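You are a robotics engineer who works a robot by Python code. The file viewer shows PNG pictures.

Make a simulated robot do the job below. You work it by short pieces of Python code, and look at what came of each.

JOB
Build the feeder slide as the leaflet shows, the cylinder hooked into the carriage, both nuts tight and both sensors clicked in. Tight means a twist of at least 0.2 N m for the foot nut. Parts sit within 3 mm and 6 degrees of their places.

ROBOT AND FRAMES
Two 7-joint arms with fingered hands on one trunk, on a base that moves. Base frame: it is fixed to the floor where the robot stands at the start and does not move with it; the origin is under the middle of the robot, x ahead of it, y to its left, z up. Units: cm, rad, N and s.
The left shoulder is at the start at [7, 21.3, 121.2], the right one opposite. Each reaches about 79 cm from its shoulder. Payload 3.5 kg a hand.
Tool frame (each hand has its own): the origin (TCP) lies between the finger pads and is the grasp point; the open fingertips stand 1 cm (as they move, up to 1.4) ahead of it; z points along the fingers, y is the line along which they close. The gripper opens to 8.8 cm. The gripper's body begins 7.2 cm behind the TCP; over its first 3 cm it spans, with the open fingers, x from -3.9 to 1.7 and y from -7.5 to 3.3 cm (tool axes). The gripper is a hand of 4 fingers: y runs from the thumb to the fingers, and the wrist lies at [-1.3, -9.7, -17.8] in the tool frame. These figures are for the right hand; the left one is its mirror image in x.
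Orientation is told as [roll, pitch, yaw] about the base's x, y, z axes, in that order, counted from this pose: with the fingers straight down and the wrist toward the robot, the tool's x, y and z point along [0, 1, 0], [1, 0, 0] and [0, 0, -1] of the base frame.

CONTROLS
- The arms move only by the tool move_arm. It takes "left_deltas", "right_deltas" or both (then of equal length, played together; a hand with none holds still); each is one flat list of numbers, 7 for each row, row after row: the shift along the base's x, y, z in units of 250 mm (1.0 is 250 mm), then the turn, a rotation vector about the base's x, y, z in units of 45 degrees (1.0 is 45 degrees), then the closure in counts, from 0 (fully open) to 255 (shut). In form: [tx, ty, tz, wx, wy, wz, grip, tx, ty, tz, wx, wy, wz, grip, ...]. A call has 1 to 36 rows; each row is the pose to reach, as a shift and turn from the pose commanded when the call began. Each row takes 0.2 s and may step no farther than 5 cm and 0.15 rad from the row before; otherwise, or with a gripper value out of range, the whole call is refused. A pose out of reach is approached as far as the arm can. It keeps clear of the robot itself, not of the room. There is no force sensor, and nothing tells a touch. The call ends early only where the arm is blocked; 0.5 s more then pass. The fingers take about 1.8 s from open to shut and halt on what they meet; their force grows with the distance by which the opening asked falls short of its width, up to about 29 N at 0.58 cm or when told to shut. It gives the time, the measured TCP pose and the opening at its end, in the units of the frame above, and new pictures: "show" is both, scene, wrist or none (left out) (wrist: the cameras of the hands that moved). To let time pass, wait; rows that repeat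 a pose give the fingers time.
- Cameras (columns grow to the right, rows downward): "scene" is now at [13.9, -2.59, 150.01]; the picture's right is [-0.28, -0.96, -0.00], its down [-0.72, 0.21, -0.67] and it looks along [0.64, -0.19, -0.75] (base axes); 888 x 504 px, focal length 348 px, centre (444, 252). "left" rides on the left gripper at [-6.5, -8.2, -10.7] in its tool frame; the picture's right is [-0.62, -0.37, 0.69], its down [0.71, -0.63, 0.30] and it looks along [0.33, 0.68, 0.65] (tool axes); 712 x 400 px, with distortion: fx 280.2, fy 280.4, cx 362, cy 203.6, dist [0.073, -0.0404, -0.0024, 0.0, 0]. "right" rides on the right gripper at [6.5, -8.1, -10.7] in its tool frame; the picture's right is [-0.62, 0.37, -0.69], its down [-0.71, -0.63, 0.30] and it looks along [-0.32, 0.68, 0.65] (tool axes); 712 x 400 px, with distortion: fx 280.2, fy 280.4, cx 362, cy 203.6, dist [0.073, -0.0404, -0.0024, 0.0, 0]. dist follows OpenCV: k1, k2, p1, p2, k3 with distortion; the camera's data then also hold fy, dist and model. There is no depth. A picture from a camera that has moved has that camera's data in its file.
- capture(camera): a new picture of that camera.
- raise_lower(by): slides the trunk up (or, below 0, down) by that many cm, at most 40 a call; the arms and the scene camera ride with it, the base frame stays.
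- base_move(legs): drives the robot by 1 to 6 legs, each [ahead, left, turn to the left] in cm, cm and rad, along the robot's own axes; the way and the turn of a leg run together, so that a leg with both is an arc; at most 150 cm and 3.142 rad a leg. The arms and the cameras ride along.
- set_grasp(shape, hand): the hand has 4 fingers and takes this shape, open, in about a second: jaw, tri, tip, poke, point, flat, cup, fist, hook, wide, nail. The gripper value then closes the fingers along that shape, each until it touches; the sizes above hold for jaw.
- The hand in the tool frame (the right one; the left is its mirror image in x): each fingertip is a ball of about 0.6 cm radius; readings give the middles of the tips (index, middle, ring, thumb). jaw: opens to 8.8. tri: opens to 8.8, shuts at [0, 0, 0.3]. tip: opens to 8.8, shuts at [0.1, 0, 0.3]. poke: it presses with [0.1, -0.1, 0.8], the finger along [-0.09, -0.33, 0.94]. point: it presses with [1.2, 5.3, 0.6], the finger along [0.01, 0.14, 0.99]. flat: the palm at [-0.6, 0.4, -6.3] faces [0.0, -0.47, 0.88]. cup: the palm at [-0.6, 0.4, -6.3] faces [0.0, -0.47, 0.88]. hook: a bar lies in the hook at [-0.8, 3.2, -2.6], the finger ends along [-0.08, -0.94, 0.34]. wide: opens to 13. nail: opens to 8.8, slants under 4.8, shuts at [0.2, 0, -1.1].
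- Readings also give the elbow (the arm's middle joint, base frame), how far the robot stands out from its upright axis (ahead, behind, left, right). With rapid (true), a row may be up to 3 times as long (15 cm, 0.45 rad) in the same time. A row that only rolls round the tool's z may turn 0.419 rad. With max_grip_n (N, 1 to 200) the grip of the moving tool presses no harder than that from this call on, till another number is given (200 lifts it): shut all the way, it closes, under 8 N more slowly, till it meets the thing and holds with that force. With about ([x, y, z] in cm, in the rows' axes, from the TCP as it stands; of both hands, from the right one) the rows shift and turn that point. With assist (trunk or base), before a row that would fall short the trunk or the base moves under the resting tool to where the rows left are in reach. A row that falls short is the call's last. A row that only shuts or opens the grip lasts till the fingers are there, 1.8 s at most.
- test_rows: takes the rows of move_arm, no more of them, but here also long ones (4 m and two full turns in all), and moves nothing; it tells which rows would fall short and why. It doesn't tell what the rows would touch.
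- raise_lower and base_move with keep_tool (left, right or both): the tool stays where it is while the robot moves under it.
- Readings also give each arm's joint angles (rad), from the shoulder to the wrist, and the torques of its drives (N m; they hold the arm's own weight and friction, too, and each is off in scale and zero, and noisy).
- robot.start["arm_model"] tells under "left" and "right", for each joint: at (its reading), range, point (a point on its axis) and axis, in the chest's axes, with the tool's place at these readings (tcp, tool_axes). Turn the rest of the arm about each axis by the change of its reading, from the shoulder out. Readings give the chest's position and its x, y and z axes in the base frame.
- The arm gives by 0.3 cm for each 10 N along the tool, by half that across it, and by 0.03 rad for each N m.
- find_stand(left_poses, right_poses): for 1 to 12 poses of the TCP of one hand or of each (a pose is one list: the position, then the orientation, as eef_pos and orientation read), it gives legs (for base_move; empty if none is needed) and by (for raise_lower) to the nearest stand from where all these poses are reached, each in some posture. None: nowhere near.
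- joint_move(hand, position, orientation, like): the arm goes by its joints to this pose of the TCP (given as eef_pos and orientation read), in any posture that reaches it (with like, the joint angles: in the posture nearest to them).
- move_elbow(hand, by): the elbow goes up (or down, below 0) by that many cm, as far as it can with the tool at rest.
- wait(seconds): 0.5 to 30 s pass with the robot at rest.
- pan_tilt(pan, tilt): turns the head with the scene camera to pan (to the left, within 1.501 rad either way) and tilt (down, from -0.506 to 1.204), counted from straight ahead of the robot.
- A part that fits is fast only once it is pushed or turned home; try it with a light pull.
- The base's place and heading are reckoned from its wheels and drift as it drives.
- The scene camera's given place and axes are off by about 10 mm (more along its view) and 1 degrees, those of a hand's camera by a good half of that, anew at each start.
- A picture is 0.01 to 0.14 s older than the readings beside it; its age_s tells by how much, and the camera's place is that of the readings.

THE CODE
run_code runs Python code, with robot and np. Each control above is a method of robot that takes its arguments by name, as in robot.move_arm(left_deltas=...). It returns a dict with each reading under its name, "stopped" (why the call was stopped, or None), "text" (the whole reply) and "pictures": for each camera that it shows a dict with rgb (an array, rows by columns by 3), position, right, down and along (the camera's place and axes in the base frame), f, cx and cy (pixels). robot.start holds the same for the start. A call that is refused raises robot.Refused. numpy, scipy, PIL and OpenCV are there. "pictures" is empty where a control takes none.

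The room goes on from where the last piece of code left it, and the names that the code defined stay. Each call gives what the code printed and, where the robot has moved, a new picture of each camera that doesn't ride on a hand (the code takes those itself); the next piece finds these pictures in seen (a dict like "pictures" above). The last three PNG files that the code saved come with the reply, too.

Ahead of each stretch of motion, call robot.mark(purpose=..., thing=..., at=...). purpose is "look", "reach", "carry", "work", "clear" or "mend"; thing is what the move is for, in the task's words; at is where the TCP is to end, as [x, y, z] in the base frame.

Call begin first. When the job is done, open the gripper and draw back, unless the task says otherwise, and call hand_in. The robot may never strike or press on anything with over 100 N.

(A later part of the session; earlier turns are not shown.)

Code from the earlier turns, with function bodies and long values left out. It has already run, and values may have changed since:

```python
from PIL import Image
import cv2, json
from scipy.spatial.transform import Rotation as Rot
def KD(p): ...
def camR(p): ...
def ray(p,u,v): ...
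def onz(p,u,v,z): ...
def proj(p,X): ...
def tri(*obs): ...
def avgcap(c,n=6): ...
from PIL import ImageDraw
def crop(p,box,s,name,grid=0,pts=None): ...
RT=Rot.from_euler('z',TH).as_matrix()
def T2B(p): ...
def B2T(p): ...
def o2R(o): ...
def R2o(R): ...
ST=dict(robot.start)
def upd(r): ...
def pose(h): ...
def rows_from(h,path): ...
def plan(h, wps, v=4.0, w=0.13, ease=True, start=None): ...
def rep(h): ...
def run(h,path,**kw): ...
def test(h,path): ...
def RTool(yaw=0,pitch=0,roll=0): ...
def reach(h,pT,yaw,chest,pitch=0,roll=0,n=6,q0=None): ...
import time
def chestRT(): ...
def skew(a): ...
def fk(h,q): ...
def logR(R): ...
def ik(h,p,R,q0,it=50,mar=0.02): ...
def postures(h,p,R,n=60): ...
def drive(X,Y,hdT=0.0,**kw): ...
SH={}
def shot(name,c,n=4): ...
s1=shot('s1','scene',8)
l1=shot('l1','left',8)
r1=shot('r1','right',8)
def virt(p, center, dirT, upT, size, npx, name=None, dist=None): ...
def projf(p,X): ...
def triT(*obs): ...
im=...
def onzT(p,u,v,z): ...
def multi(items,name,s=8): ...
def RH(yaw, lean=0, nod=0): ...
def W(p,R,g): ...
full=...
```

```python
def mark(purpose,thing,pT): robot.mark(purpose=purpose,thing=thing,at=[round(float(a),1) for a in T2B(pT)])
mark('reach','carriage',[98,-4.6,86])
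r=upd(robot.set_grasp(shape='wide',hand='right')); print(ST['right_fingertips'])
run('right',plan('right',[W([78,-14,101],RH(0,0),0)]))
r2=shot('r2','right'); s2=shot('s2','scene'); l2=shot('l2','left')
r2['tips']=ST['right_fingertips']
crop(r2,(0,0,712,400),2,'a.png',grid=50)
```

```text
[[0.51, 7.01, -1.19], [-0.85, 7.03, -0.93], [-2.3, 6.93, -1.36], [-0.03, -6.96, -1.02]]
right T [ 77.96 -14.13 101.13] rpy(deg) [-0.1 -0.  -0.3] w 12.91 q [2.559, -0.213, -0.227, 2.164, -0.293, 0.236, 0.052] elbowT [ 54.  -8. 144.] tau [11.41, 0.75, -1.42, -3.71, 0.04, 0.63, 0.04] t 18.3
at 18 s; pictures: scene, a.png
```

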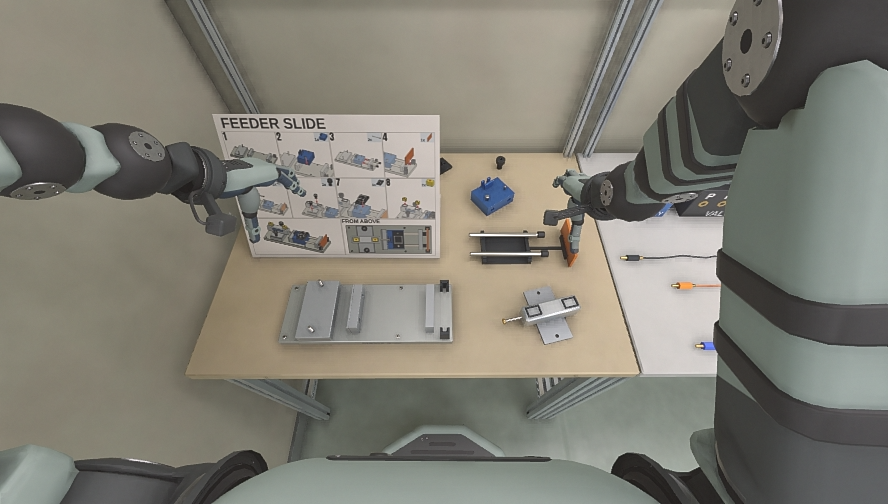

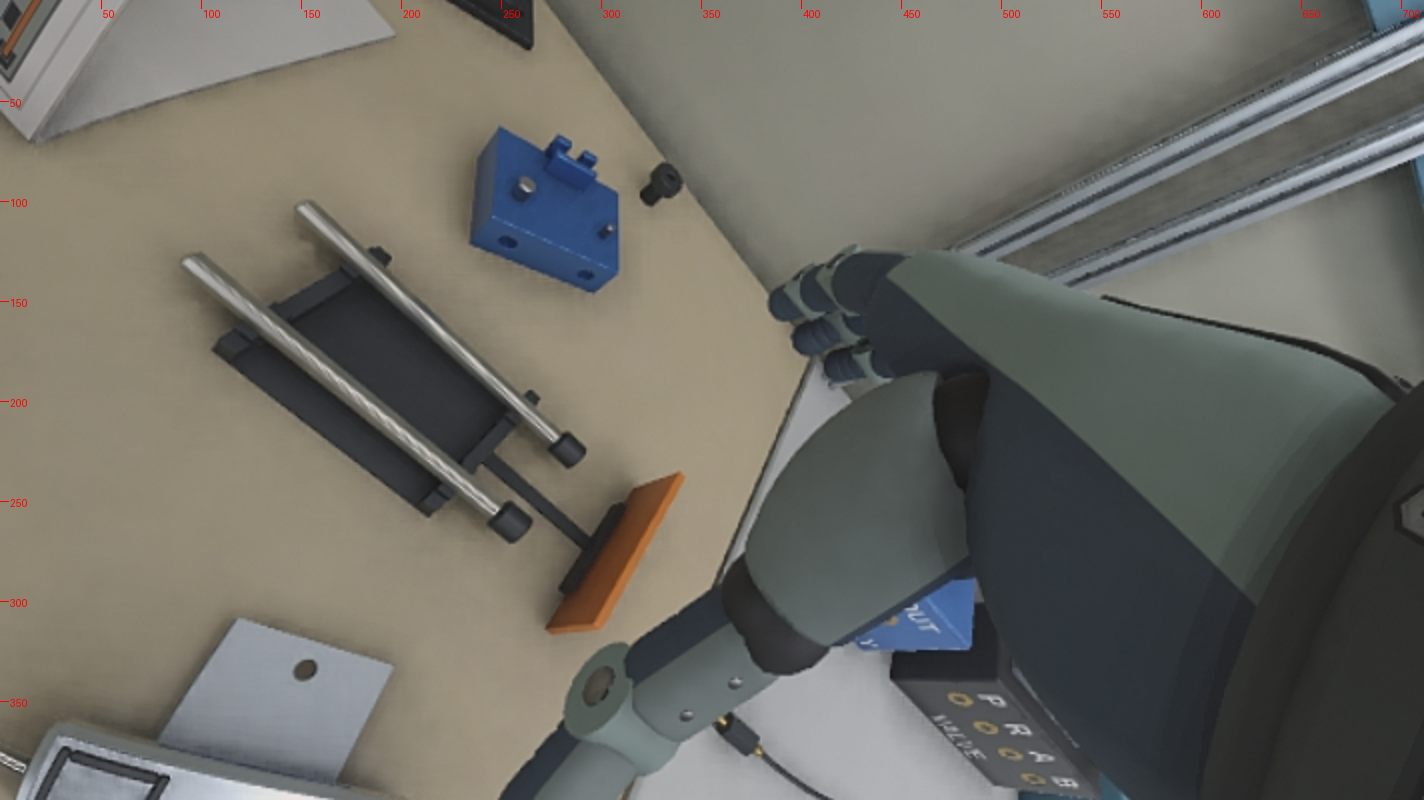

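```python
src=r'''
import numpy as np, cv2
from scipy.spatial.transform import Rotation as Rot
PV={};PM={};PS={}      # values, prior means, prior sigmas
def par(n,v,s,force=False):
    if n not in PV or force: PV[n]=float(v)
    PM[n]=float(v);PS[n]=float(s)
def expR(w): return cv2.Rodrigues(np.array(w,float))[0]
for c,(a,b) in dict(scene=(1.0,0.017),left=(0.5,0.01),right=(0.5,0.01)).items():
    for i in range(3): par(f'{c}.t{i}',0,a); par(f'{c}.r{i}',0,b)
def reg(name):
    p=SH[name]
    if 'oT' not in p:
        p['oT']=B2T(p['position']); p['RT']=RT.T@camR(p); p['K'],p['D']=KD(p); p['name']=name
        p.setdefault('stand',STAND[0])
        p['piv']=B2T(p['tcp']) if 'tcp' in p else p['oT']
        for i in range(3): par(f'{name}.t{i}',0,0.04); par(f'{name}.r{i}',0,0.0015)
    return p
def campose(name,V=PV):
    p=reg(name); c=p['cam']
    o=p['oT']+p['RT']@np.array([V[f'{c}.t{i}'] for i in range(3)]); R=p['RT']@expR([V[f'{c}.r{i}'] for i in range(3)])
    J=expR([V[f'{name}.r{i}'] for i in range(3)])
    o=p['piv']+J@(o-p['piv'])+np.array([V[f'{name}.t{i}'] for i in range(3)]); R=J@R
    k=p['stand']
    if k:   # drift of that stand: world = Rz*(reading - c0)+c0+d
        Z=expR([0,0,V[f'st{k}.a']]); c0=np.array([67,15,0.]); o=Z@(o-c0)+c0+np.array([V[f'st{k}.x'],V[f'st{k}.y'],V[f'st{k}.z']]); R=Z@R
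    return o,R
def pj(name,X,V=PV,cp=None):
    p=reg(name); o,R=campose(name,V) if cp is None else cp; K,D=p['K'],p['D']
    Xc=(np.atleast_2d(X)-o)@R
    z=np.maximum(Xc[:,2],1e-2); x=Xc[:,0]/z;y=Xc[:,1]/z;r2=np.minimum(x*x+y*y,2.6)
    k=1+D[0]*r2+D[1]*r2*r2
    return np.stack([K[0,0]*(x*k+2*D[2]*x*y)+K[0,2],K[1,1]*(y*k+D[2]*(r2+2*y*y))+K[1,2]],1)
def rayT(name,u,v):
    p=reg(name); o,R=campose(name)
    n=cv2.undistortPointsIter(np.array([[[u,v]]],float),p['K'],p['D'],None,None,(3,50,1e-9))[0,0]
    d=R@np.array([n[0],n[1],1.]); return o,d/np.linalg.norm(d)
def onp(name,u,v,val,ax=2):
    o,d=rayT(name,u,v); return (o+d*(val-o[ax])/d[ax]).round(2)
def tr(*obs):
    A=np.zeros((3,3));b=np.zeros(3);rs=[]
    for n,u,v in obs:
        o,d=rayT(n,u,v);M=np.eye(3)-np.outer(d,d);A+=M;b+=M@o;rs.append((o,M))
    X=np.linalg.solve(A,b); return X.round(2),[round(float(np.linalg.norm(M@(X-o))),2) for o,M in rs]
class Rec(dict):
    def __init__(s,d): s.d=d; s.used=set()
    def __getitem__(s,k): s.used.add(k); return s.d[k]
COV={}
def solve(terms,free=None,it=6,c=1.5,verbose=True):
    # terms: functions V->residual vector (in sigmas)
    deps=[]
    for f in terms:
        r=Rec(PV); f(r); deps.append([k for k in r.used if (free is None or free(k)) and PS[k]>0])
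    names=sorted(set(k for d in deps for k in d)); ix={k:i for i,k in enumerate(names)}; n=len(names)
    for _ in range(it):
        H=np.diag([1/PS[k]**2 for k in names]); g=np.array([(PV[k]-PM[k])/PS[k]**2 for k in names]); al=[]
        for f,d in zip(terms,deps):
            r=f(PV); al.append(r)
            if not len(r) or not d: continue
            J=np.empty((len(r),len(d)))
            for j,k in enumerate(d):
                v=PV[k]; PV[k]=v+1e-5; J[:,j]=(f(PV)-r)/1e-5; PV[k]=v
            w=1/(1+(r/c)**2)*getattr(f,'w',1.0); I=[ix[k] for k in d]
            H[np.ix_(I,I)]+=J.T@(J*w[:,None]); g[I]+=J.T@(w*r)
        dx=-np.linalg.solve(H,g)
        for k in names: PV[k]+=dx[ix[k]]
    C=np.sqrt(np.diag(np.linalg.inv(H)))
    for k in names: COV[k]=C[ix[k]]
    al=np.concatenate([f(PV) for f in terms])
    if verbose: print('n',len(al),'median|r|',np.median(abs(al)).round(2),'rms',np.sqrt((al**2).mean()).round(2))
def show(pre):
    print(' '.join(f"{k}={PV[k]:.4f}({COV.get(k,0):.4f})" if k.split('.')[-1][0] in 'ra' and len(k.split('.')[-1])<3 else f"{k}={PV[k]:.2f}({COV.get(k,0):.2f})" for k in PV if k.startswith(pre)))
def ptterm(shot,pn,u,v,sig=0.7):
    def f(V): return (pj(shot,np.array([V[pn+'.x'],V[pn+'.y'],V[pn+'.z']]),V)[0]-[u,v])/sig
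    f.tag=(shot,pn); return f
'''
STAND=[0]
exec(src)
h2=lambda x,y:(x/2-.5,y/2-.5)
OBS={
'r2':dict(cfh=h2(305,669),cfl=h2(237,618),cfr=h2(394,664),rnt=h2(187,260),rft=h2(301,206),rnh=h2(511,522),rfh=h2(568,450),bp=h2(526,184),sp=h2(609,229),h1=h2(508,241),h2=h2(586,273),cbn=h2(470,242),cbf=h2(596,292),nut=h2(667,178),lbr=h2(30,141),otf=h2(682,473),otn=h2(600,627),knl=h2(212,349),knr=h2(428,516)),
'r1':dict(cfh=h2(209,321),cnh=h2(72,461),cfl=h2(160,279),cfr=h2(275,342),cnr=h2(127,507),rnt=h2(137,50),rft=h2(218,32),rnh=h2(371,269),rfh=h2(425,236),bp=(196.7,18.5),sp=(235,40.5),h1=(191.3,41.3),h2=(226.5,60),cbn=(176.7,42.3),cbf=(232.5,71),nut=(269.5,30.5),otf=h2(521,266),otn=h2(412,360),knl=h2(152,116),knr=h2(310,259)),
's1':dict(cfh=(537.9,292.5),cnh=(556.3,335.5),cfl=(522.7,292.3),cfr=(548.5,285.5),cnr=(572.3,336.9),rnt=(468.9,253.7),rft=(468.1,234.1),rnh=(544.3,253.3),rfh=(540.5,233.9),bp=(486.5,195.8),sp=(504.3,186.3),h1=(492,208.6),h2=(508.2,199.3),cbn=(486.4,215.3),nut=(500,158.6),otf=(566.9,218.5),otn=(575.5,256.5),knl=(481.5,264.1),knr=(530.7,263.9),lbr=(439.1,257.1),sfm=(400.1,287.9),sfl=(295.7,287.9),pfl=(306.9,280.7),pfr=(339.1,280.5),pnr=(329.5,336.9),bfl=(351.1,284.5),bfr=(361.5,284.5),bnl=(345.5,327.1),bnr=(356.3,327.1),efl=(425.3,284.1),efr=(433.3,284.1),l4=(384,137),l8=(387,182)),
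'l1':dict(sfm=h2(1191,327),sfl=h2(1028,715),pfl=h2(1024,652),pfr=h2(1067,540),pnr=h2(1412,672),bfl=h2(1126,481),bfr=h2(1138,452),bnr=h2(1412,521),bnl=h2(1398,566),efl=h2(1247,200),efr=h2(1254,169),rnt=h2(1128,82),rft=h2(1042,100),bp=(465,25.5),lbr=h2(1089,204),cbn=(491.3,39),l4=(325,82),l8=(393.5,118))}
PT=[]
def addpts():
    PT.clear()
    for pn in set(k for o in OBS.values() for k in o):
        ob=[(s,*o[pn]) for s,o in OBS.items() if pn in o]
        if len(ob)<2: continue
        X,_=tr(*ob)
        for a,x in zip('xyz',X): par(f'p{pn}.{a}',x,50,force=True)
        for s,u,v in ob: PT.append(ptterm(s,'p'+pn,u,v))
addpts(); solve(PT,c=100,it=3); solve(PT)
for c in ('scene','left','right'): show(c)
for pn in OBS['s1']: print(pn,[round(PV[f'p{pn}.{a}'],2) for a in 'xyz'],end='; ')
print([(f.tag,f(PV).round(1)) for f in PT if abs(f(PV)).max()>2])
```

```text
n 180 median|r| 0.28 rms 1.28
n 180 median|r| 0.19 rms 1.61
scene.t0=-0.26(0.65) scene.r0=-0.0091(0.0075) scene.t1=0.17(0.55) scene.r1=-0.0019(0.0084) scene.t2=-0.58(0.42) scene.r2=-0.0078(0.0061)
left.t0=-0.23(0.38) left.r0=0.0004(0.0070) left.t1=0.16(0.39) left.r1=-0.0100(0.0078) left.t2=0.04(0.36) left.r2=-0.0019(0.0073)
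right.t0=0.06(0.39) right.r0=-0.0096(0.0056) right.t1=0.28(0.39) right.r1=0.0033(0.0058) right.t2=0.20(0.36) right.r2=0.0057(0.0049)
cfh [np.float64(72.55), np.float64(-12.33), np.float64(82.84)]; cnh [np.float64(63.29), np.float64(-14.67), np.float64(82.91)]; cfl [np.float64(72.76), np.float64(-9.25), np.float64(82.6)]; cfr [np.float64(74.28), np.float64(-14.98), np.float64(82.46)]; cnr [np.float64(63.07), np.float64(-17.77), np.float64(82.82)]; rnt [np.float64(81.09), np.float64(1.59), np.float64(84.41)]; rft [np.float64(86.33), np.float64(1.66), np.float64(84.18)]; rnh [np.float64(81.32), np.float64(-14.63), np.float64(84.33)]; rfh [np.float64(86.41), np.float64(-14.58), np.float64(84.35)]; bp [np.float64(95.95), np.float64(-2.7), np.float64(86.28)]; sp [np.float64(99.01), np.float64(-7.28), np.float64(86.32)]; h1 [np.float64(94.09), np.float64(-4.21), np.float64(83.93)]; h2 [np.float64(97.1), np.float64(-8.37), np.float64(83.91)]; cbn [np.float64(93.37), np.float64(-2.88), np.float64(82.19)]; nut [np.float64(109.89), np.float64(-7.25), np.float64(84.91)]; otf [np.float64(89.12), np.float64(-20.28), np.float64(86.7)]; otn [np.float64(79.55), np.float64(-20.95), np.float64(85.88)]; knl [np.float64(79.77), np.float64(-1.03), np.float64(82.4)]; knr [np.float64(79.88), np.float64(-11.83), np.float64(82.31)]; lbr [np.float64(81.21), np.float64(8.45), np.float64(82.5)]; sfm [np.float64(73.14), np.float64(16.32), np.float64(83.79)]; sfl [np.float64(72.89), np.float64(37.92), np.float64(83.9)]; pfl [np.float64(73.38), np.float64(34.85), np.float64(86.34)]; pfr [np.float64(74.01), np.float64(28.89), np.float64(84.98)]; pnr [np.float64(62.0), np.float64(28.65), np.float64(85.43)]; bfl [np.float64(71.98), np.float64(25.46), np.float64(87.61)]; bfr [np.float64(72.35), np.float64(23.78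), np.float64(86.45)]; bnl [np.float64(63.47), np.float64(25.4), np.float64(86.96)]; bnr [np.float64(63.58), np.float64(23.6), np.float64(86.46)]; efl [np.float64(72.34), np.float64(10.99), np.float64(86.79)]; efr [np.float64(72.56), np.float64(9.36), np.float64(86.71)]; l4 [np.float64(94.23), np.float64(18.68), np.float64(104.85)]; l8 [np.float64(89.9), np.float64(18.73), np.float64(97.16)]; [(('r1', 'potn'), array([ 18. , -10.6]))]
at 18 s; pictures: none, as the robot has not moved
```

```python
src2=r'''
from scipy.ndimage import map_coordinates, gaussian_filter1d
from scipy.spatial import cKDTree
class G:   # geometry collector in a local frame
    def __init__(s,R,t,o,eps): s.R=R;s.t=np.array(t,float);s.o=R.T@(o-s.t);s.eps=eps;s.P=[];s.B=[];s.C=[];s.L=[]
    def add(s,P,lab): s.P.append(P); s.L+= [lab]*len(P)
    def seg(s,A,B,n,lab=''):
        t=((np.arange(n)+.5)/n*.9+.05+s.eps)[:,None]; s.add(np.array(A)*(1-t)+np.array(B)*t,lab)
    def box(s,x,y,z,n=(8,8,3),lab='',edges=True,bottom=True):
        s.B.append((s.R,s.t,np.array([x[0],y[0],z[0]]),np.array([x[1],y[1],z[1]])))
        if not edges: return
        for c in (z if bottom else z[1:]):
            for b in y: s.seg([x[0],b,c],[x[1],b,c],n[0],lab)
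            for a in x: s.seg([a,y[0],c],[a,y[1],c],n[1],lab)
        for a in x:
            for b in y: s.seg([a,b,z[0]],[a,b,z[1]],n[2],lab)
    def circ(s,c,ax,r,n=12,lab=''):
        t=(np.arange(n)/n+s.eps)*2*np.pi; P=np.zeros((n,3))+c; P[:,(ax+1)%3]+=r*np.cos(t); P[:,(ax+2)%3]+=r*np.sin(t); s.add(P,lab)
    def cyl(s,A,B,r,n=10,lab='',occ=True):
        A=np.array(A,float);B=np.array(B,float);d=(B-A)/np.linalg.norm(B-A);w=s.o-A;w=w-d*(w@d);D=np.linalg.norm(w);w=w/D;u=np.array([d[1]*w[2]-d[2]*w[1],d[2]*w[0]-d[0]*w[2],d[0]*w[1]-d[1]*w[0]]);ca=r/D;sa=np.sqrt(max(0,1-ca*ca))
        for sg in (1,-1):
            off=r*(w*ca+sg*u*sa); s.seg(A+off,B+off,n,lab)
        if occ: s.C.append((s.R@A+s.t,s.R@B+s.t,r))
    def ball(s,c,r,n=24,lab=''):
        c=np.array(c,float);w=s.o-c;D=np.linalg.norm(w);w=w/D;u=np.cross(w,[0.3,0.1,1]);u/=np.linalg.norm(u);v=np.cross(w,u);t=(np.arange(n)/n+s.eps)*2*np.pi;ca=r/D
        s.add(c+r*(ca*w+np.sqrt(1-ca*ca)*(np.cos(t)[:,None]*u+np.sin(t)[:,None]*v)),lab)
    def pts(s): return np.concatenate(s.P)@s.R.T+s.t
def mkpose(n,xyz,yaw,sig=(2,2,2,0,0,.2),tilt=(0,0)):
    for k,v,sg in zip(['x','y','z','rx','ry','a'],list(xyz)+list(tilt)+[yaw],sig): par(f'{n}.{k}',v,sg,force=True)
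def getpose(n,V=PV):
    return expR([0,0,V[n+'.a']])@expR([V[n+'.rx'],V[n+'.ry'],0]), np.array([V[n+'.x'],V[n+'.y'],V[n+'.z']])
def build(obj,V,o,eps=0):
    fn,pn=obj
    R,t=pn(V) if callable(pn) else getpose(pn,V)
    g=G(R,t,o,eps); fn(g,V); return g
def hidden(o,X,gs):
    hid=np.zeros(len(X),bool)
    for g in gs:
        for R,t,lo,hi in g.B:
            a=R.T@(o-t); d=(X-t)@R-a; d[abs(d)<1e-9]=1e-9; l=np.minimum(lo,hi)+.02;h=np.maximum(lo,hi)-.02
            t0=(l-a)/d;t1=(h-a)/d; tn=np.minimum(t0,t1).max(1); tf=np.maximum(t0,t1).min(1)
            hid|=(tn<tf)&(tn<1-0.04/np.linalg.norm(d,axis=1))&(tf>0)
        for A,B,r in g.C:
            Lg=np.linalg.norm(B-A);e=(B-A)/Lg;d=X-o;w=o-A;dp=d-np.outer(d@e,e);wp=w-e*(w@e)
            aa=(dp*dp).sum(1)+1e-12;bb=dp@wp;cc=wp@wp-(r-.03)**2;ds=bb*bb-aa*cc;sq=np.sqrt(np.maximum(ds,0))
            de=d@e; de[abs(de)<1e-9]=1e-9; s0=(.02-w@e)/de;s1=(Lg-.02-w@e)/de
            tn=np.maximum((-bb-sq)/aa,np.minimum(s0,s1));tf=np.minimum((-bb+sq)/aa,np.maximum(s0,s1))
            hid|=(ds>0)&(tn<tf)&(tn<1-0.04/np.linalg.norm(d,axis=1))&(tf>0)
    return hid
def visible(shot,objs):
    p=reg(shot); cp=campose(shot); gs=[build(ob,PV,cp[0]) for ob in objs]; out=[]; Hh,Ww=p['rgb'].shape[:2]
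    m=np.zeros((Hh,Ww),np.uint8)
    for poly in p.get('mask',[]): cv2.fillPoly(m,[np.array(poly,np.int32)],1)
    for ob,g in zip(objs,gs):
        if not g.P: out.append((np.zeros((0,2)),np.zeros((0,2)),np.zeros(0,bool),[])); continue
        X=g.pts(); uv=pj(shot,X,cp=cp); T=pj(shot,build(ob,PV,cp[0],1e-4).pts(),cp=cp)-uv; T/=np.linalg.norm(T,axis=1)[:,None]+1e-12
        Xc=(X-cp[0])@cp[1]
        ok=~hidden(cp[0],X,gs)&(uv[:,0]>4)&(uv[:,0]<Ww-5)&(uv[:,1]>4)&(uv[:,1]<Hh-5)&(Xc[:,2]>1)&((Xc[:,0]**2+Xc[:,1]**2)<2.5*Xc[:,2]**2)
        ii=np.clip(uv.round().astype(int),0,[Ww-1,Hh-1]); ok&=m[ii[:,1],ii[:,0]]==0
        out.append((uv,T,ok,g.L))
    return out
def edgeterms(shot,objs,rng=3,thr=3.0,sig=0.5,wt=0.25,skip=()):
    p=SH[shot]; img=p['rgb'].astype(np.float32); terms=[]; p['dbg']=[]
    for ob,(uv,T,ok,L) in zip(objs,visible(shot,objs)):
        I=np.array([i for i in np.where(ok)[0] if L[i] not in skip and L[i]!='draw'],int)
        if not len(I): continue
        uv=uv[I];T=T[I];N=np.stack([-T[:,1],T[:,0]],1); s=np.arange(-rng-1.5,rng+1.51,.25)
        prof=0
        for a in (-1,0,1):
            q=(uv[:,None]+s[None,:,None]*N[:,None]+a*T[:,None]).astype(np.float32)
            prof=prof+cv2.remap(img,q[...,0],q[...,1],cv2.INTER_CUBIC,borderMode=cv2.BORDER_REPLICATE)/3
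        gm=np.linalg.norm(gaussian_filter1d(prof,2.0,axis=1,order=1),axis=2)*4/np.sqrt(3)
        pk=np.zeros_like(gm,bool); pk[:,1:-1]=(gm[:,1:-1]>=gm[:,:-2])&(gm[:,1:-1]>gm[:,2:]); pk&=abs(s)<=rng
        sc=np.where(pk,gm*np.exp(-.5*(s/rng*1.2)**2),0); j=np.clip(sc.argmax(1),1,len(s)-2); k=np.arange(len(I))
        good=pk[k,j]&(gm[k,j]>thr)
        a,b,c=gm[k,j-1],gm[k,j],gm[k,j+1]; d=s[j]+.25*.5*(a-c)/np.minimum(a-2*b+c,-1e-6)
        tg=(uv+d[:,None]*N)[good];N=N[good];I=I[good]; sg=sig*np.sqrt(1+(6/b[good])**2)
        if not len(I): continue
        p['dbg'].append(tg)
        def f(V,ob=ob,I=I,N=N,tg=tg,sg=sg):
            cp=campose(shot,V); return ((pj(shot,build(ob,V,cp[0]).pts()[I],cp=cp)-tg)*N).sum(1)/sg
        f.w=wt; f.tag=(shot,ob[0].__name__); terms.append(f)
    return terms
def over(shot,objs,box,s):
    p=SH[shot]; im=Image.fromarray(p['rgb']).crop(box); im=im.resize((int(im.width*s),int(im.height*s)),Image.BICUBIC); d=ImageDraw.Draw(im)
    for uv,T,ok,L in visible(shot,objs):
        for a,t in zip(uv[ok],T[ok]):
            x=(a-box[:2]+.5)*s; d.line([*(x-t*4),*(x+t*4)],fill=(255,0,0),width=1)
    st=10 if s>=4 else (20 if s>=2.5 else 50)
    for u in range((box[0]//st+1)*st,box[2],st):
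        x=(u-box[0]+.5)*s; d.line([x,0,x,8],fill=(255,255,0)); d.text((x+2,8),str(u),fill=(255,255,0))
    for v in range((box[1]//st+1)*st,box[3],st):
        y=(v-box[1]+.5)*s; d.line([0,y,8,y],fill=(255,255,0)); d.text((10,y-4),str(v),fill=(255,255,0))
    d.text((im.width-30,im.height-12),shot,fill=(255,255,0))
    return im
def sheet(ims,name='a.png',W=1800):
    x=y=hh=0; pos=[]
    for im in ims:
        if x and x+im.width>W: x=0;y+=hh+4;hh=0
        pos.append((x,y)); x+=im.width+4; hh=max(hh,im.height)
    out=Image.new('RGB',(max(p[0]+im.width for p,im in zip(pos,ims)),y+hh),'white')
    for p,im in zip(pos,ims): out.paste(im,p)
    out.save(name)
'''
exec(src2)
for k,v in dict(hw=6.0,y0=-16.3,y1=16.7,th=1.4,pw=6,py0=6.7,py1=13.2,ph=1.9,lw=4.4,ly0=1.6,ly1=3.6,lh=3,ry0=-12.7,ry1=-11.0,hx=2.6,hz=1.6,hr=.45,sx=4.8,sy=10,sh=1.2,sr=.3,uy0=-15.7,uy1=-13.9,ux0=4.3,ux1=5.9,uh=2.8).items(): par('P.'+k,v,0.7)
def m_plate(g,V):
    v=lambda k:V['P.'+k]
    g.box((-v('hw'),v('hw')),(v('y0'),v('y1')),(-v('th'),0),(10,24,1),'base',bottom=False)
    g.box((-v('pw'),v('pw')),(v('py0'),v('py1')),(0,v('ph')),(12,8,2),'ped')
    g.box((-v('lw'),v('lw')),(v('ly0'),v('ly1')),(0,v('lh')),(10,3,3),'lb')
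    g.box((-v('lw'),v('lw')),(v('ry0'),v('ry1')),(0,v('lh')),(10,3,3),'rb')
    for s in (1,-1):
        for y in ('ly0','ry0','ry1'): g.circ([s*v('hx'),v(y),v('hz')],1,v('hr'),10,'hole')
        g.cyl([s*v('sx'),v('sy'),v('ph')],[s*v('sx'),v('sy'),v('ph')+v('sh')],v('sr'),3,'stud')
        g.box((s*v('ux0'),s*v('ux1')),(v('uy0'),v('uy1')),(0,v('uh')),(2,2,3),'post')
for k,v in dict(hw=4.05,hl=3.05,h=3.1,hz=1.6,px=2.7,py=-.9,pr1=.5,pr2=.3,ph=1.0).items(): par('C.'+k,v,0.4)
def m_carr(g,V):
    v=lambda k:V['C.'+k]
    g.box((-v('hw'),v('hw')),(-v('hl'),v('hl')),(0,v('h')),(12,10,5),'body')
    for s in (1,-1): g.circ([s*V['P.hx'],-v('hl'),v('hz')],1,V['P.hr'],10,'hole')
    g.cyl([-v('px'),v('py'),v('h')],[-v('px'),v('py'),v('h')+v('ph')],v('pr1'),3,'pin')
    g.cyl([v('px'),v('py'),v('h')],[v('px'),v('py'),v('h')+v('ph')],v('pr2'),3,'pin')
    g.box((-1.3,1.3),(v('hl')-1.3,v('hl')),(v('h'),v('h')+1.6),edges=False)
for k,v in dict(r=.4,L=15.5,hr=.65,hl=1.4).items(): par('R.'+k,v,0.3)
def m_rod(g,V):  # origin under the head's shoulder, rod toward +y
    v=lambda k:V['R.'+k]
    g.cyl([0,0.1,0],[0,v('L')-.4,0],v('r'),24,'rod'); g.cyl([0,-v('hl'),0],[0,0,0],v('hr'),3,'head')
    g.circ([0,-v('hl'),0],1,v('hr'),16,'hend'); g.circ([0,0,0],1,v('hr'),16,'hend')
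    g.circ([0,v('L'),0],1,v('r')*.7,8,'draw')
for k,v in dict(fw=6.0,fy0=-3,fy1=3,ft=.3,bw=1.5,by0=-5.4,by1=5.4,bh=3.3,hr=.4).items(): par('Y.'+k,v,0.5)
def m_cyl(g,V):   # rod toward -y as when fitted; origin between the holes, underside
    v=lambda k:V['Y.'+k]
    g.box((-v('fw'),v('fw')),(v('fy0'),v('fy1')),(0,v('ft')),(16,8,1),'foot',bottom=False)
    for s in (1,-1): g.circ([s*V['P.sx'],0,v('ft')],2,v('hr'),10,'hole')
    g.box((-v('bw'),v('bw')),(v('by0'),v('by1')),(v('ft'),v('bh')),(3,10,3),'draw')
mkpose('plate',[67.9,22,83.8],0); mkpose('c0',[98.1,-4.4,82.3],np.radians(-54.5)); mkpose('ra0',[81.3,-13.9,84.35],0,(2,2,2,0.002,0,.1)); mkpose('rb0',[86.4,-13.9,84.35],0,(2,2,2,.002,0,.1)); mkpose('y0',[67.9,-13.5,82.4],np.radians(194.2))
O0=[(m_plate,'plate'),(m_carr,'c0'),(m_rod,'ra0'),(m_rod,'rb0'),(m_cyl,'y0')]
sheet([over('s1',O0,(270,165,590,355),5),over('l1',O0,(420,0,712,400),2),over('r2',O0,(0,40,380,400),2)])
```

```text
at 18 s; pictures: a.png
```

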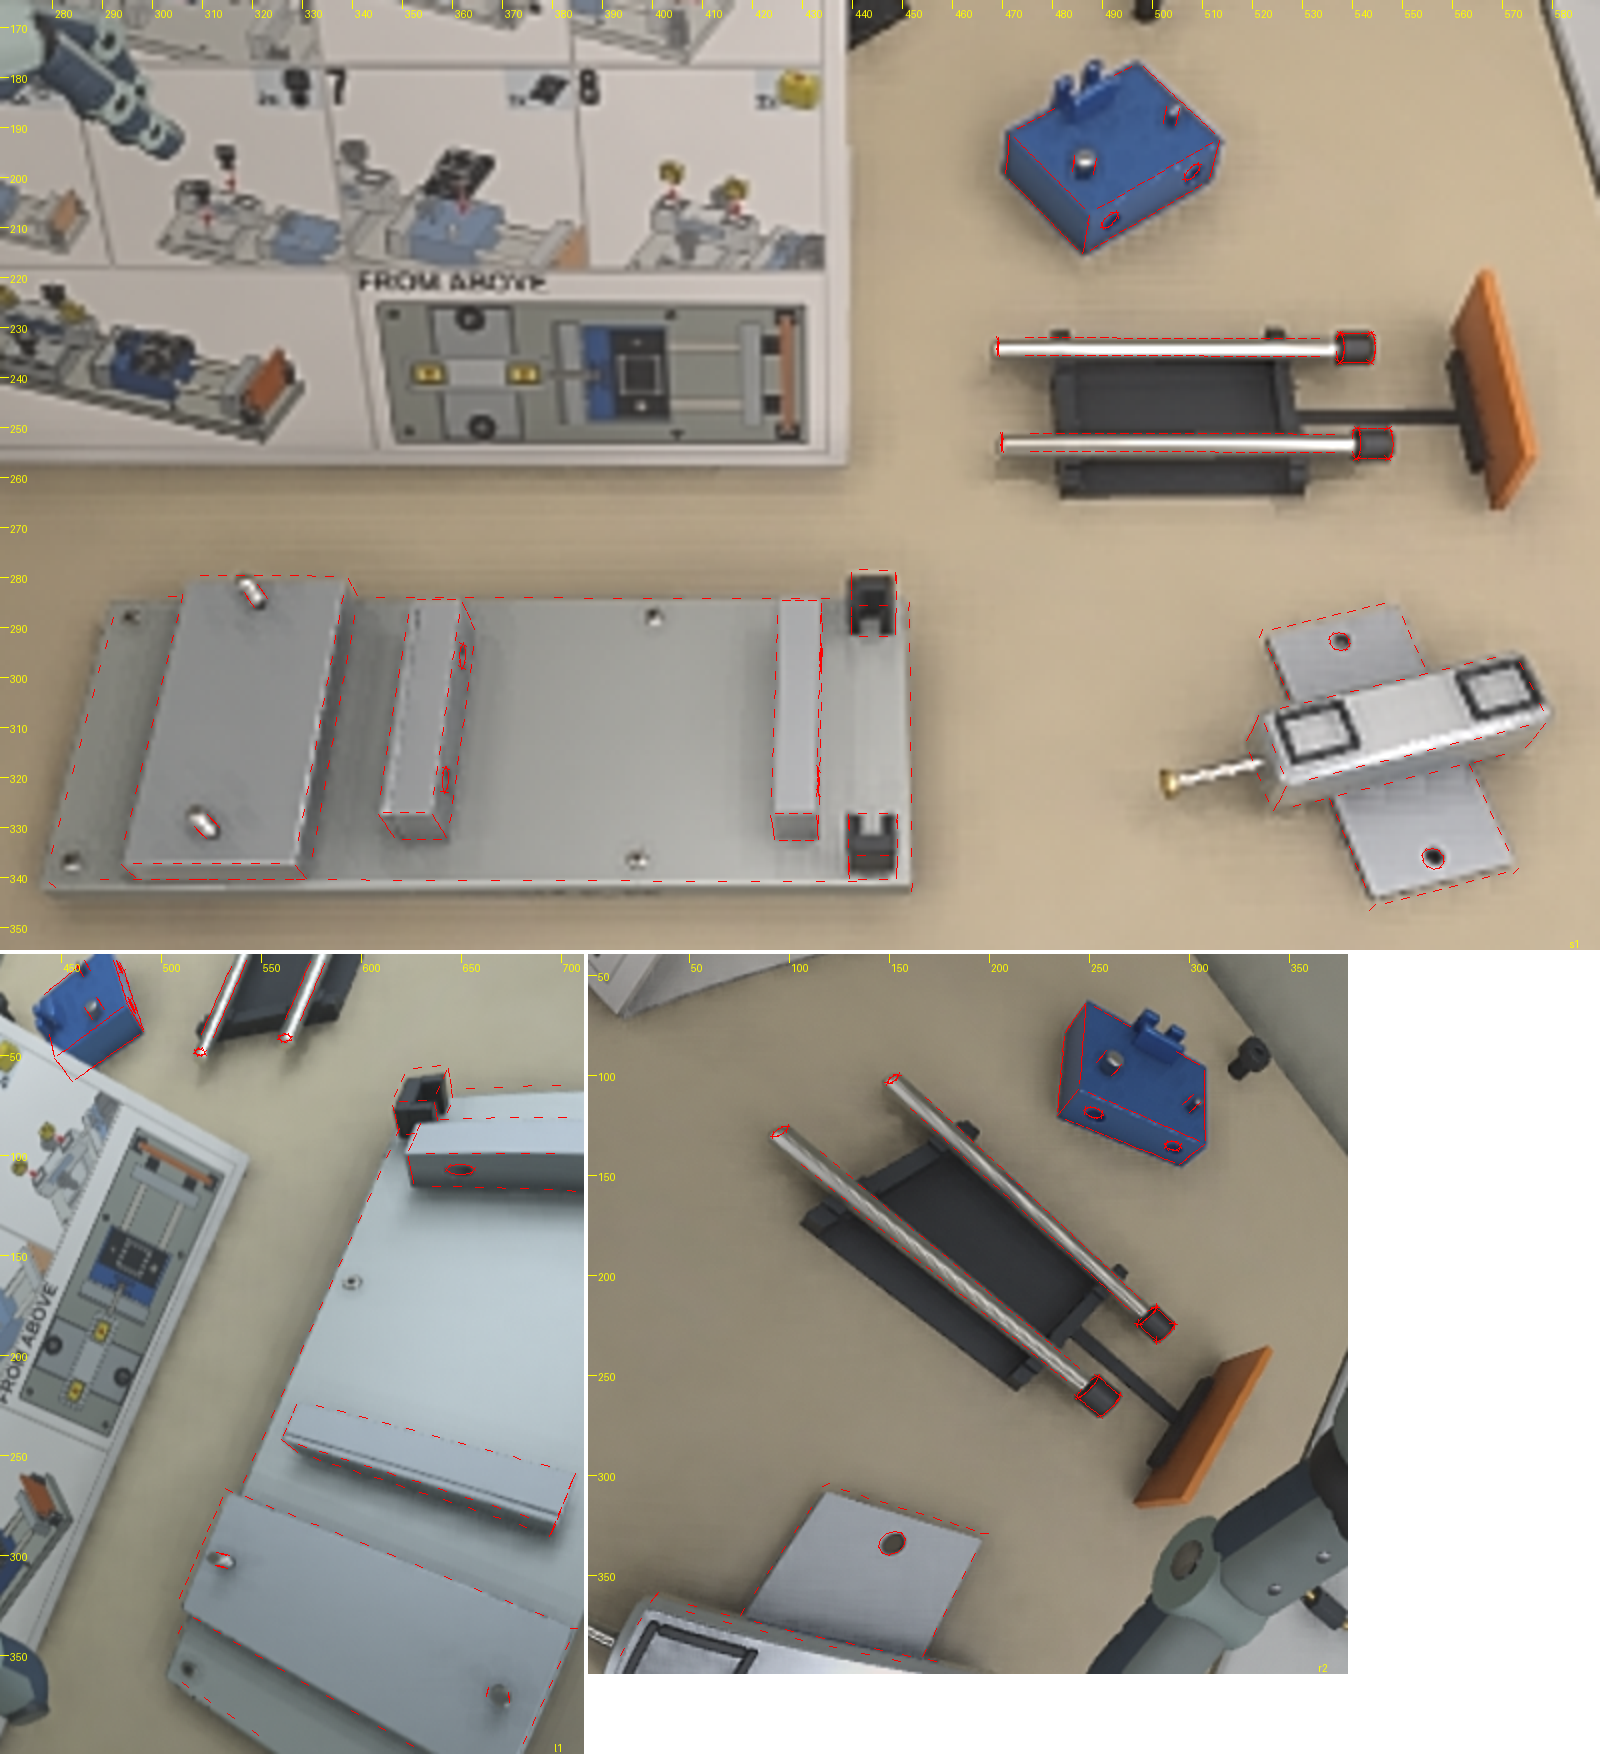

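```python
SH['l1']['mask']=[[(420,0),(440,40),(470,62),(440,62),(420,30)],[(430,340),(448,360),(448,400),(400,400)]]; SH['l2']['mask']=SH['l1']['mask']
PT[:]=[f for f in PT if f.tag[1] not in('potn','pbfl','pbnl','ppfl')]
for f in PT: f.w=0.3
VIEWS={s:O0 for s in ['s1','l1','r1','r2','l2']}
def fit(views,rngs=(3,2,1.5),extra=(),free=None,it=2,**kw):
    for rg in rngs:
        T=list(extra)
        for s,ob in views.items(): T+=edgeterms(s,ob,rg,**kw)
        solve(T,free=free,it=it)
    return T
t0=time.time(); T0=fit(VIEWS,extra=PT); print(time.time()-t0)
for c in ('scene','left','right','P.','C.','R.','Y.','plate','c0','ra0','rb0','y0'): show(c)
def tipsobj(shot,tips):
    p=SH[shot]
    def m_tips(g,V):
        for t in tips: g.ball(t,0.6,20,'tip')
    return (m_tips,lambda V:toolpose(shot,V))
def toolpose(shot,V=PV):
    p=reg(shot); J=expR([V[f'{shot}.r{i}'] for i in range(3)])
    R=J@RT.T@p['Rt']; o=p['piv']+np.array([V[f'{shot}.t{i}'] for i in range(3)]); k=p['stand']
    if k:
        Z=expR([0,0,V[f'st{k}.a']]); c0=np.array([67,15,0.]); o=Z@(o-c0)+c0+np.array([V[f'st{k}.x'],V[f'st{k}.y'],V[f'st{k}.z']]); R=Z@R
    return R,o
JT=[[0.5,4.9,0.16],[-0.87,5.0,0.32],[-2.28,4.97,0.03],[0,-4.97,0.12]]
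JTL=[[-a,b,c] for a,b,c in JT]
sheet([over('r1',[tipsobj('r1',JT)],(340,150,420,230),6),over('r1',[tipsobj('r1',JT)],(245,300,325,380),6),over('r2',[tipsobj('r2',r2['tips'])],(370,120,450,200),6),over('l1',[tipsobj('l1',JTL)],(300,170,380,250),6),over('l1',[tipsobj('l1',JTL)],(385,320,465,400),6),over('s1',[tipsobj('l1',JTL)],(235,165,315,245),6),over('s1',[tipsobj('r1',JT)],(695,190,785,290),6),over('s2',[tipsobj('r2',r2['tips'])],(535,165,615,265),6)])
```

```text
n 1943 median|r| 0.6 rms 1.64
n 1991 median|r| 0.46 rms 1.18
n 1969 median|r| 0.42 rms 0.95
5.320353031158447
scene.t0=-0.38(0.46) scene.r0=-0.0074(0.0048) scene.t1=0.24(0.42) scene.r1=0.0002(0.0051) scene.t2=-0.68(0.36) scene.r2=-0.0075(0.0042)
left.t0=-0.17(0.34) left.r0=0.0040(0.0042) left.t1=0.18(0.34) left.r1=-0.0139(0.0041) left.t2=-0.07(0.33) left.r2=0.0018(0.0042)
right.t0=0.12(0.33) right.r0=-0.0108(0.0044) right.t1=0.22(0.34) right.r1=0.0038(0.0038) right.t2=0.25(0.32) right.r2=0.0039(0.0038)
P.hw=6.11(0.03) P.y0=-16.28(0.23) P.y1=17.07(0.23) P.th=1.40(0.70) P.pw=5.99(0.04) P.py0=6.75(0.22) P.py1=13.13(0.22) P.ph=2.08(0.10) P.lw=4.43(0.03) P.ly0=1.56(0.21) P.ly1=3.53(0.21) P.lh=3.40(0.07) P.ry0=-12.67(0.22) P.ry1=-11.14(0.22) P.hx=2.58(0.03) P.hz=1.87(0.08) P.hr=0.50(0.02) P.sx=4.76(0.02) P.sy=9.88(0.22) P.sh=1.20(0.70) P.sr=0.22(0.02) P.uy0=-15.72(0.22) P.uy1=-13.89(0.22) P.ux0=4.29(0.04) P.ux1=5.74(0.04) P.uh=2.79(0.09)
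C.hw=4.16(0.02) C.hl=3.28(0.03) C.h=3.07(0.05) C.hz=1.61(0.05) C.px=2.74(0.04) C.py=-0.99(0.05) C.pr1=0.39(0.03) C.pr2=0.27(0.03) C.ph=1.00(0.40)
R.r=0.2469(0.0086) R.L=15.50(0.30) R.hr=0.75(0.02) R.hl=1.49(0.03)
Y.fw=5.74(0.02) Y.fy0=-2.93(0.03) Y.fy1=2.94(0.03) Y.ft=0.30(0.49) Y.bw=1.50(0.50) Y.by0=-5.40(0.50) Y.by1=5.40(0.50) Y.bh=3.30(0.50) Y.hr=0.36(0.01)
plate.x=68.00(0.33) plate.y=22.07(0.39) plate.z=83.25(0.37) plate.rx=0.0000(0.0000) plate.ry=0.0000(0.0000) plate.a=0.0076(0.0047)
c0.x=98.47(0.37) c0.y=-4.51(0.35) c0.z=82.07(0.37) c0.rx=0.0000(0.0000) c0.ry=0.0000(0.0000) c0.a=-0.9632(0.0060)
ra0.x=81.46(0.35) ra0.y=-14.00(0.34) ra0.z=84.05(0.35) ra0.rx=0.0000(0.0020) ra0.ry=0.0000(0.0000) ra0.a=-0.0040(0.0053)
rb0.x=86.70(0.36) rb0.y=-13.94(0.35) rb0.z=83.94(0.36) rb0.rx=-0.0002(0.0020) rb0.ry=0.0000(0.0000) rb0.a=0.0069(0.0057)
y0.x=67.99(0.35) y0.y=-13.61(0.34) y0.z=82.43(0.58) y0.rx=0.0000(0.0000) y0.ry=0.0000(0.0000) y0.a=3.3862(0.0052)
at 18 s; pictures: a.png
```

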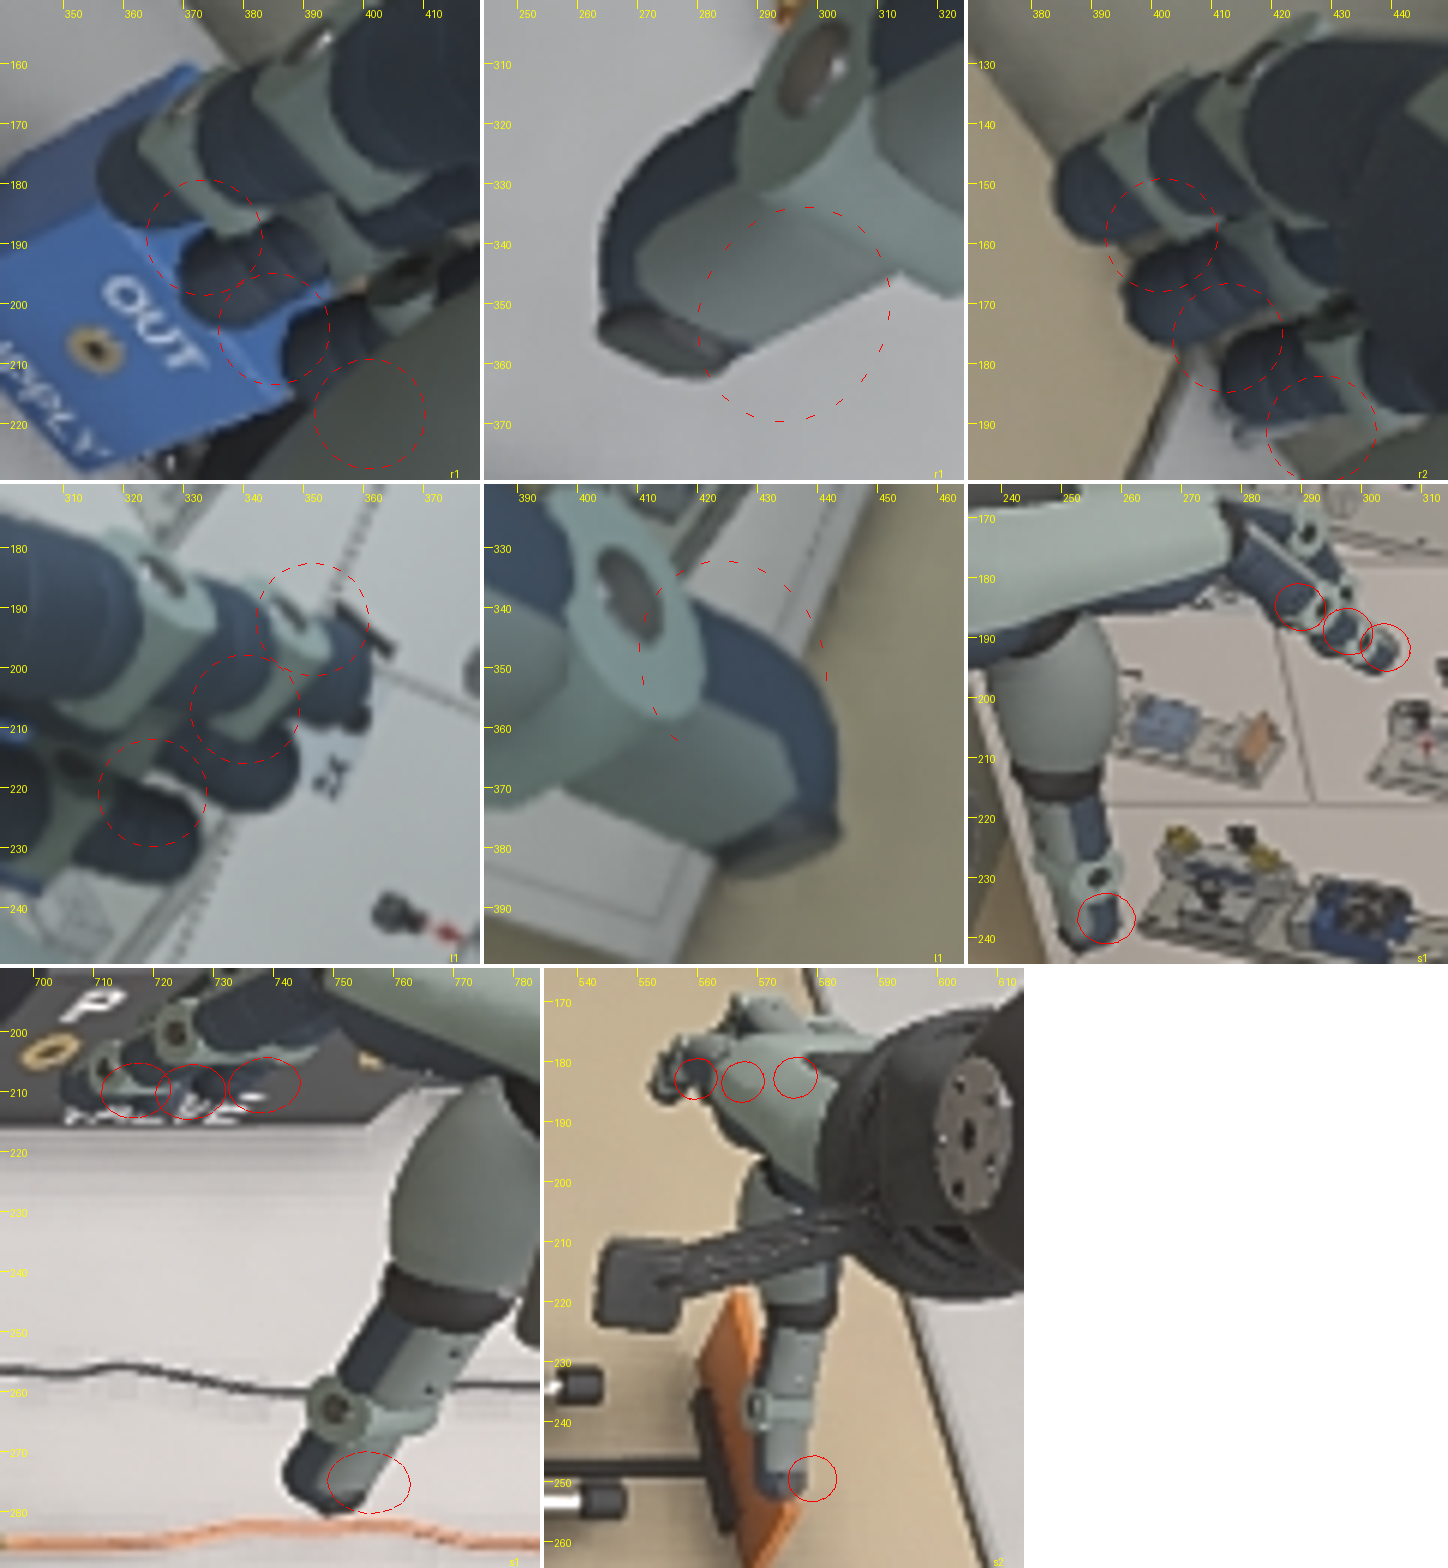

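```python
def tipterm(shot,hshot,tip,u,v,sig=1.0):
    def f(V):
        R,o=toolpose(hshot,V); return (pj(shot,o+R@np.array(tip),V)[0]-[u,v])/sig
    f.tag=(shot,'tip'); return f
WT=r2['tips']
TIP=[tipterm('r1','r1',JT[0],364.5,178.5),tipterm('r1','r1',JT[1],378,195.5),tipterm('r1','r1',JT[2],395,208.5),tipterm('r1','r1',JT[3],280,343,3),
 tipterm('r2','r2',WT[0],391.8,151.5),tipterm('r2','r2',WT[1],404,168.5),tipterm('r2','r2',WT[2],420,183),
 tipterm('l1','l1',JTL[0],352.5,200.5),tipterm('l1','l1',JTL[1],340,215.5),tipterm('l1','l1',JTL[2],323,227.5),tipterm('l1','l1',JTL[3],427,366,3),
 tipterm('s1','l1',JTL[0],302,192.5),tipterm('s1','l1',JTL[3],254.5,237),tipterm('s1','r1',JT[0],710,209.5),tipterm('s1','r1',JT[3],748.5,275),
 tipterm('s2','r2',WT[0],555.5,184),tipterm('s2','r2',WT[3],573.5,249.5)]
O1=[o for o in O0 if o[0] is not m_rod]
SH['s2']['mask']=[[(538,160),(888,0),(888,504),(700,504),(580,270),(540,230)]]
VIEWS={s:O0 for s in ['s1','s2','l1','r1','r2','l2']}
solve(T0+TIP,c=100,it=2)
T0=fit(VIEWS,rngs=(2,1.5),extra=PT+TIP,skip=('rod',),it=3)
for c in ('scene','left','right','P.','C.','plate','c0','ra0','rb0','y0'): show(c)
print([(f.tag[0],f(PV).round(1)) for f in TIP])
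for k,(u,v) in dict(TR=(439,115),TL=(213,114)).items():
    o,d=rayT('s1',u,v); A=np.array([PV['plbr.x'],0,PV['plbr.z']]); B=np.array([PV['pl4.x'],0,PV['pl4.z']]); n=np.cross(B-A,[0,1,0]); print(k,(o+d*((A-o)@n)/(d@n)).round(1))
```

```text
n 2003 median|r| 0.46 rms 0.93
n 2206 median|r| 0.37 rms 1.01
n 2180 median|r| 0.34 rms 0.8
scene.t0=-0.05(0.27) scene.r0=-0.0075(0.0032) scene.t1=0.19(0.19) scene.r1=0.0043(0.0037) scene.t2=-1.04(0.10) scene.r2=-0.0053(0.0020)
left.t0=-0.21(0.08) left.r0=0.0067(0.0031) left.t1=-0.31(0.07) left.r1=-0.0096(0.0032) left.t2=-0.12(0.13) left.r2=0.0015(0.0026)
right.t0=0.69(0.07) right.r0=-0.0122(0.0037) right.t1=0.73(0.08) right.r1=0.0034(0.0034) right.t2=0.31(0.12) right.r2=0.0058(0.0024)
P.hw=6.12(0.02) P.y0=-16.33(0.22) P.y1=17.09(0.22) P.th=1.40(0.70) P.pw=5.99(0.03) P.py0=6.77(0.21) P.py1=13.15(0.22) P.ph=2.14(0.08) P.lw=4.43(0.02) P.ly0=1.57(0.21) P.ly1=3.53(0.21) P.lh=3.44(0.06) P.ry0=-12.70(0.21) P.ry1=-11.17(0.21) P.hx=2.58(0.03) P.hz=1.92(0.07) P.hr=0.50(0.02) P.sx=4.79(0.02) P.sy=9.90(0.21) P.sh=1.21(0.70) P.sr=0.19(0.02) P.uy0=-15.76(0.22) P.uy1=-13.91(0.21) P.ux0=4.29(0.03) P.ux1=5.73(0.04) P.uh=2.84(0.08)
C.hw=4.16(0.02) C.hl=3.29(0.03) C.h=3.06(0.04) C.hz=1.63(0.05) C.px=2.74(0.03) C.py=-1.00(0.04) C.pr1=0.40(0.03) C.pr2=0.28(0.03) C.ph=1.00(0.40)
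plate.x=67.98(0.11) plate.y=21.50(0.22) plate.z=83.39(0.18) plate.rx=0.0000(0.0000) plate.ry=0.0000(0.0000) plate.a=0.0056(0.0026)
c0.x=98.46(0.18) c0.y=-5.25(0.08) c0.z=82.19(0.18) c0.rx=0.0000(0.0000) c0.ry=0.0000(0.0000) c0.a=-0.9655(0.0046)
ra0.x=81.49(0.14) ra0.y=-14.70(0.08) ra0.z=84.11(0.16) ra0.rx=-0.0001(0.0020) ra0.ry=0.0000(0.0000) ra0.a=-0.0270(0.0333)
rb0.x=86.65(0.15) rb0.y=-14.66(0.08) rb0.z=84.09(0.17) rb0.rx=-0.0001(0.0020) rb0.ry=0.0000(0.0000) rb0.a=-0.0029(0.0386)
y0.x=67.92(0.12) y0.y=-14.30(0.09) y0.z=82.50(0.51) y0.rx=0.0000(0.0000) y0.ry=0.0000(0.0000) y0.a=3.3841(0.0040)
[('r1', array([0.1, 2.1])), ('r1', array([-1.5,  0.7])), ('r1', array([-2.4,  1.9])), ('r1', array([ 0.5, -1.4])), ('r2', array([ 1.3, -1.1])), ('r2', array([ 0.5, -0.7])), ('r2', array([0.2, 0.1])), ('l1', array([-1.5,  0. ])), ('l1', array([-0.2, -0.3])), ('l1', array([1.4, 1.5])), ('l1', array([-0.6, -1.4])), ('s1', array([-0.9,  0.2])), ('s1', array([0.2, 0.8])), ('s1', array([0.4, 0.8])), ('s1', array([-0.2, -0.1])), ('s2', array([-0. , -0.7])), ('s2', array([ 0.9, -0.1]))]
TR [ 96.1   7.6 108.6]
TL [ 96.1  48.9 108.6]
at 18 s; pictures: none, as the robot has not moved
```

```python
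mark('reach','carriage',[98.7,-5.1,84.3])
run('right',plan('right',[W([91,-10,97],RH(-35,15),0),W([98.3,-5.3,91],RH(-55.3,20),0)]))
r3=shot('r3','right'); s3=shot('s3','scene'); l3=shot('l3','left')
HM=[(372,150),(400,125),(470,120),(712,185),(712,400),(235,400),(280,325),(355,280),(372,235),(420,190),(385,185)]
SH['r3']['mask']=[HM]; SH['r2']['mask']=[HM]
sheet([over('r3',O0,(0,0,712,400),2.5)])
```

```text
right T [98.35 -5.23 90.89] rpy(deg) [ 19.8   0.2 -54.8] w 12.91 q [1.784, -0.298, 0.099, 0.927, 0.564, -0.26, 1.059] elbowT [ 63.  -5. 124.] tau [16.73, 0.46, -0.82, -6.77, 0.62, 0.47, -0.03] t 20.9
at 21 s; pictures: scene, a.png
```

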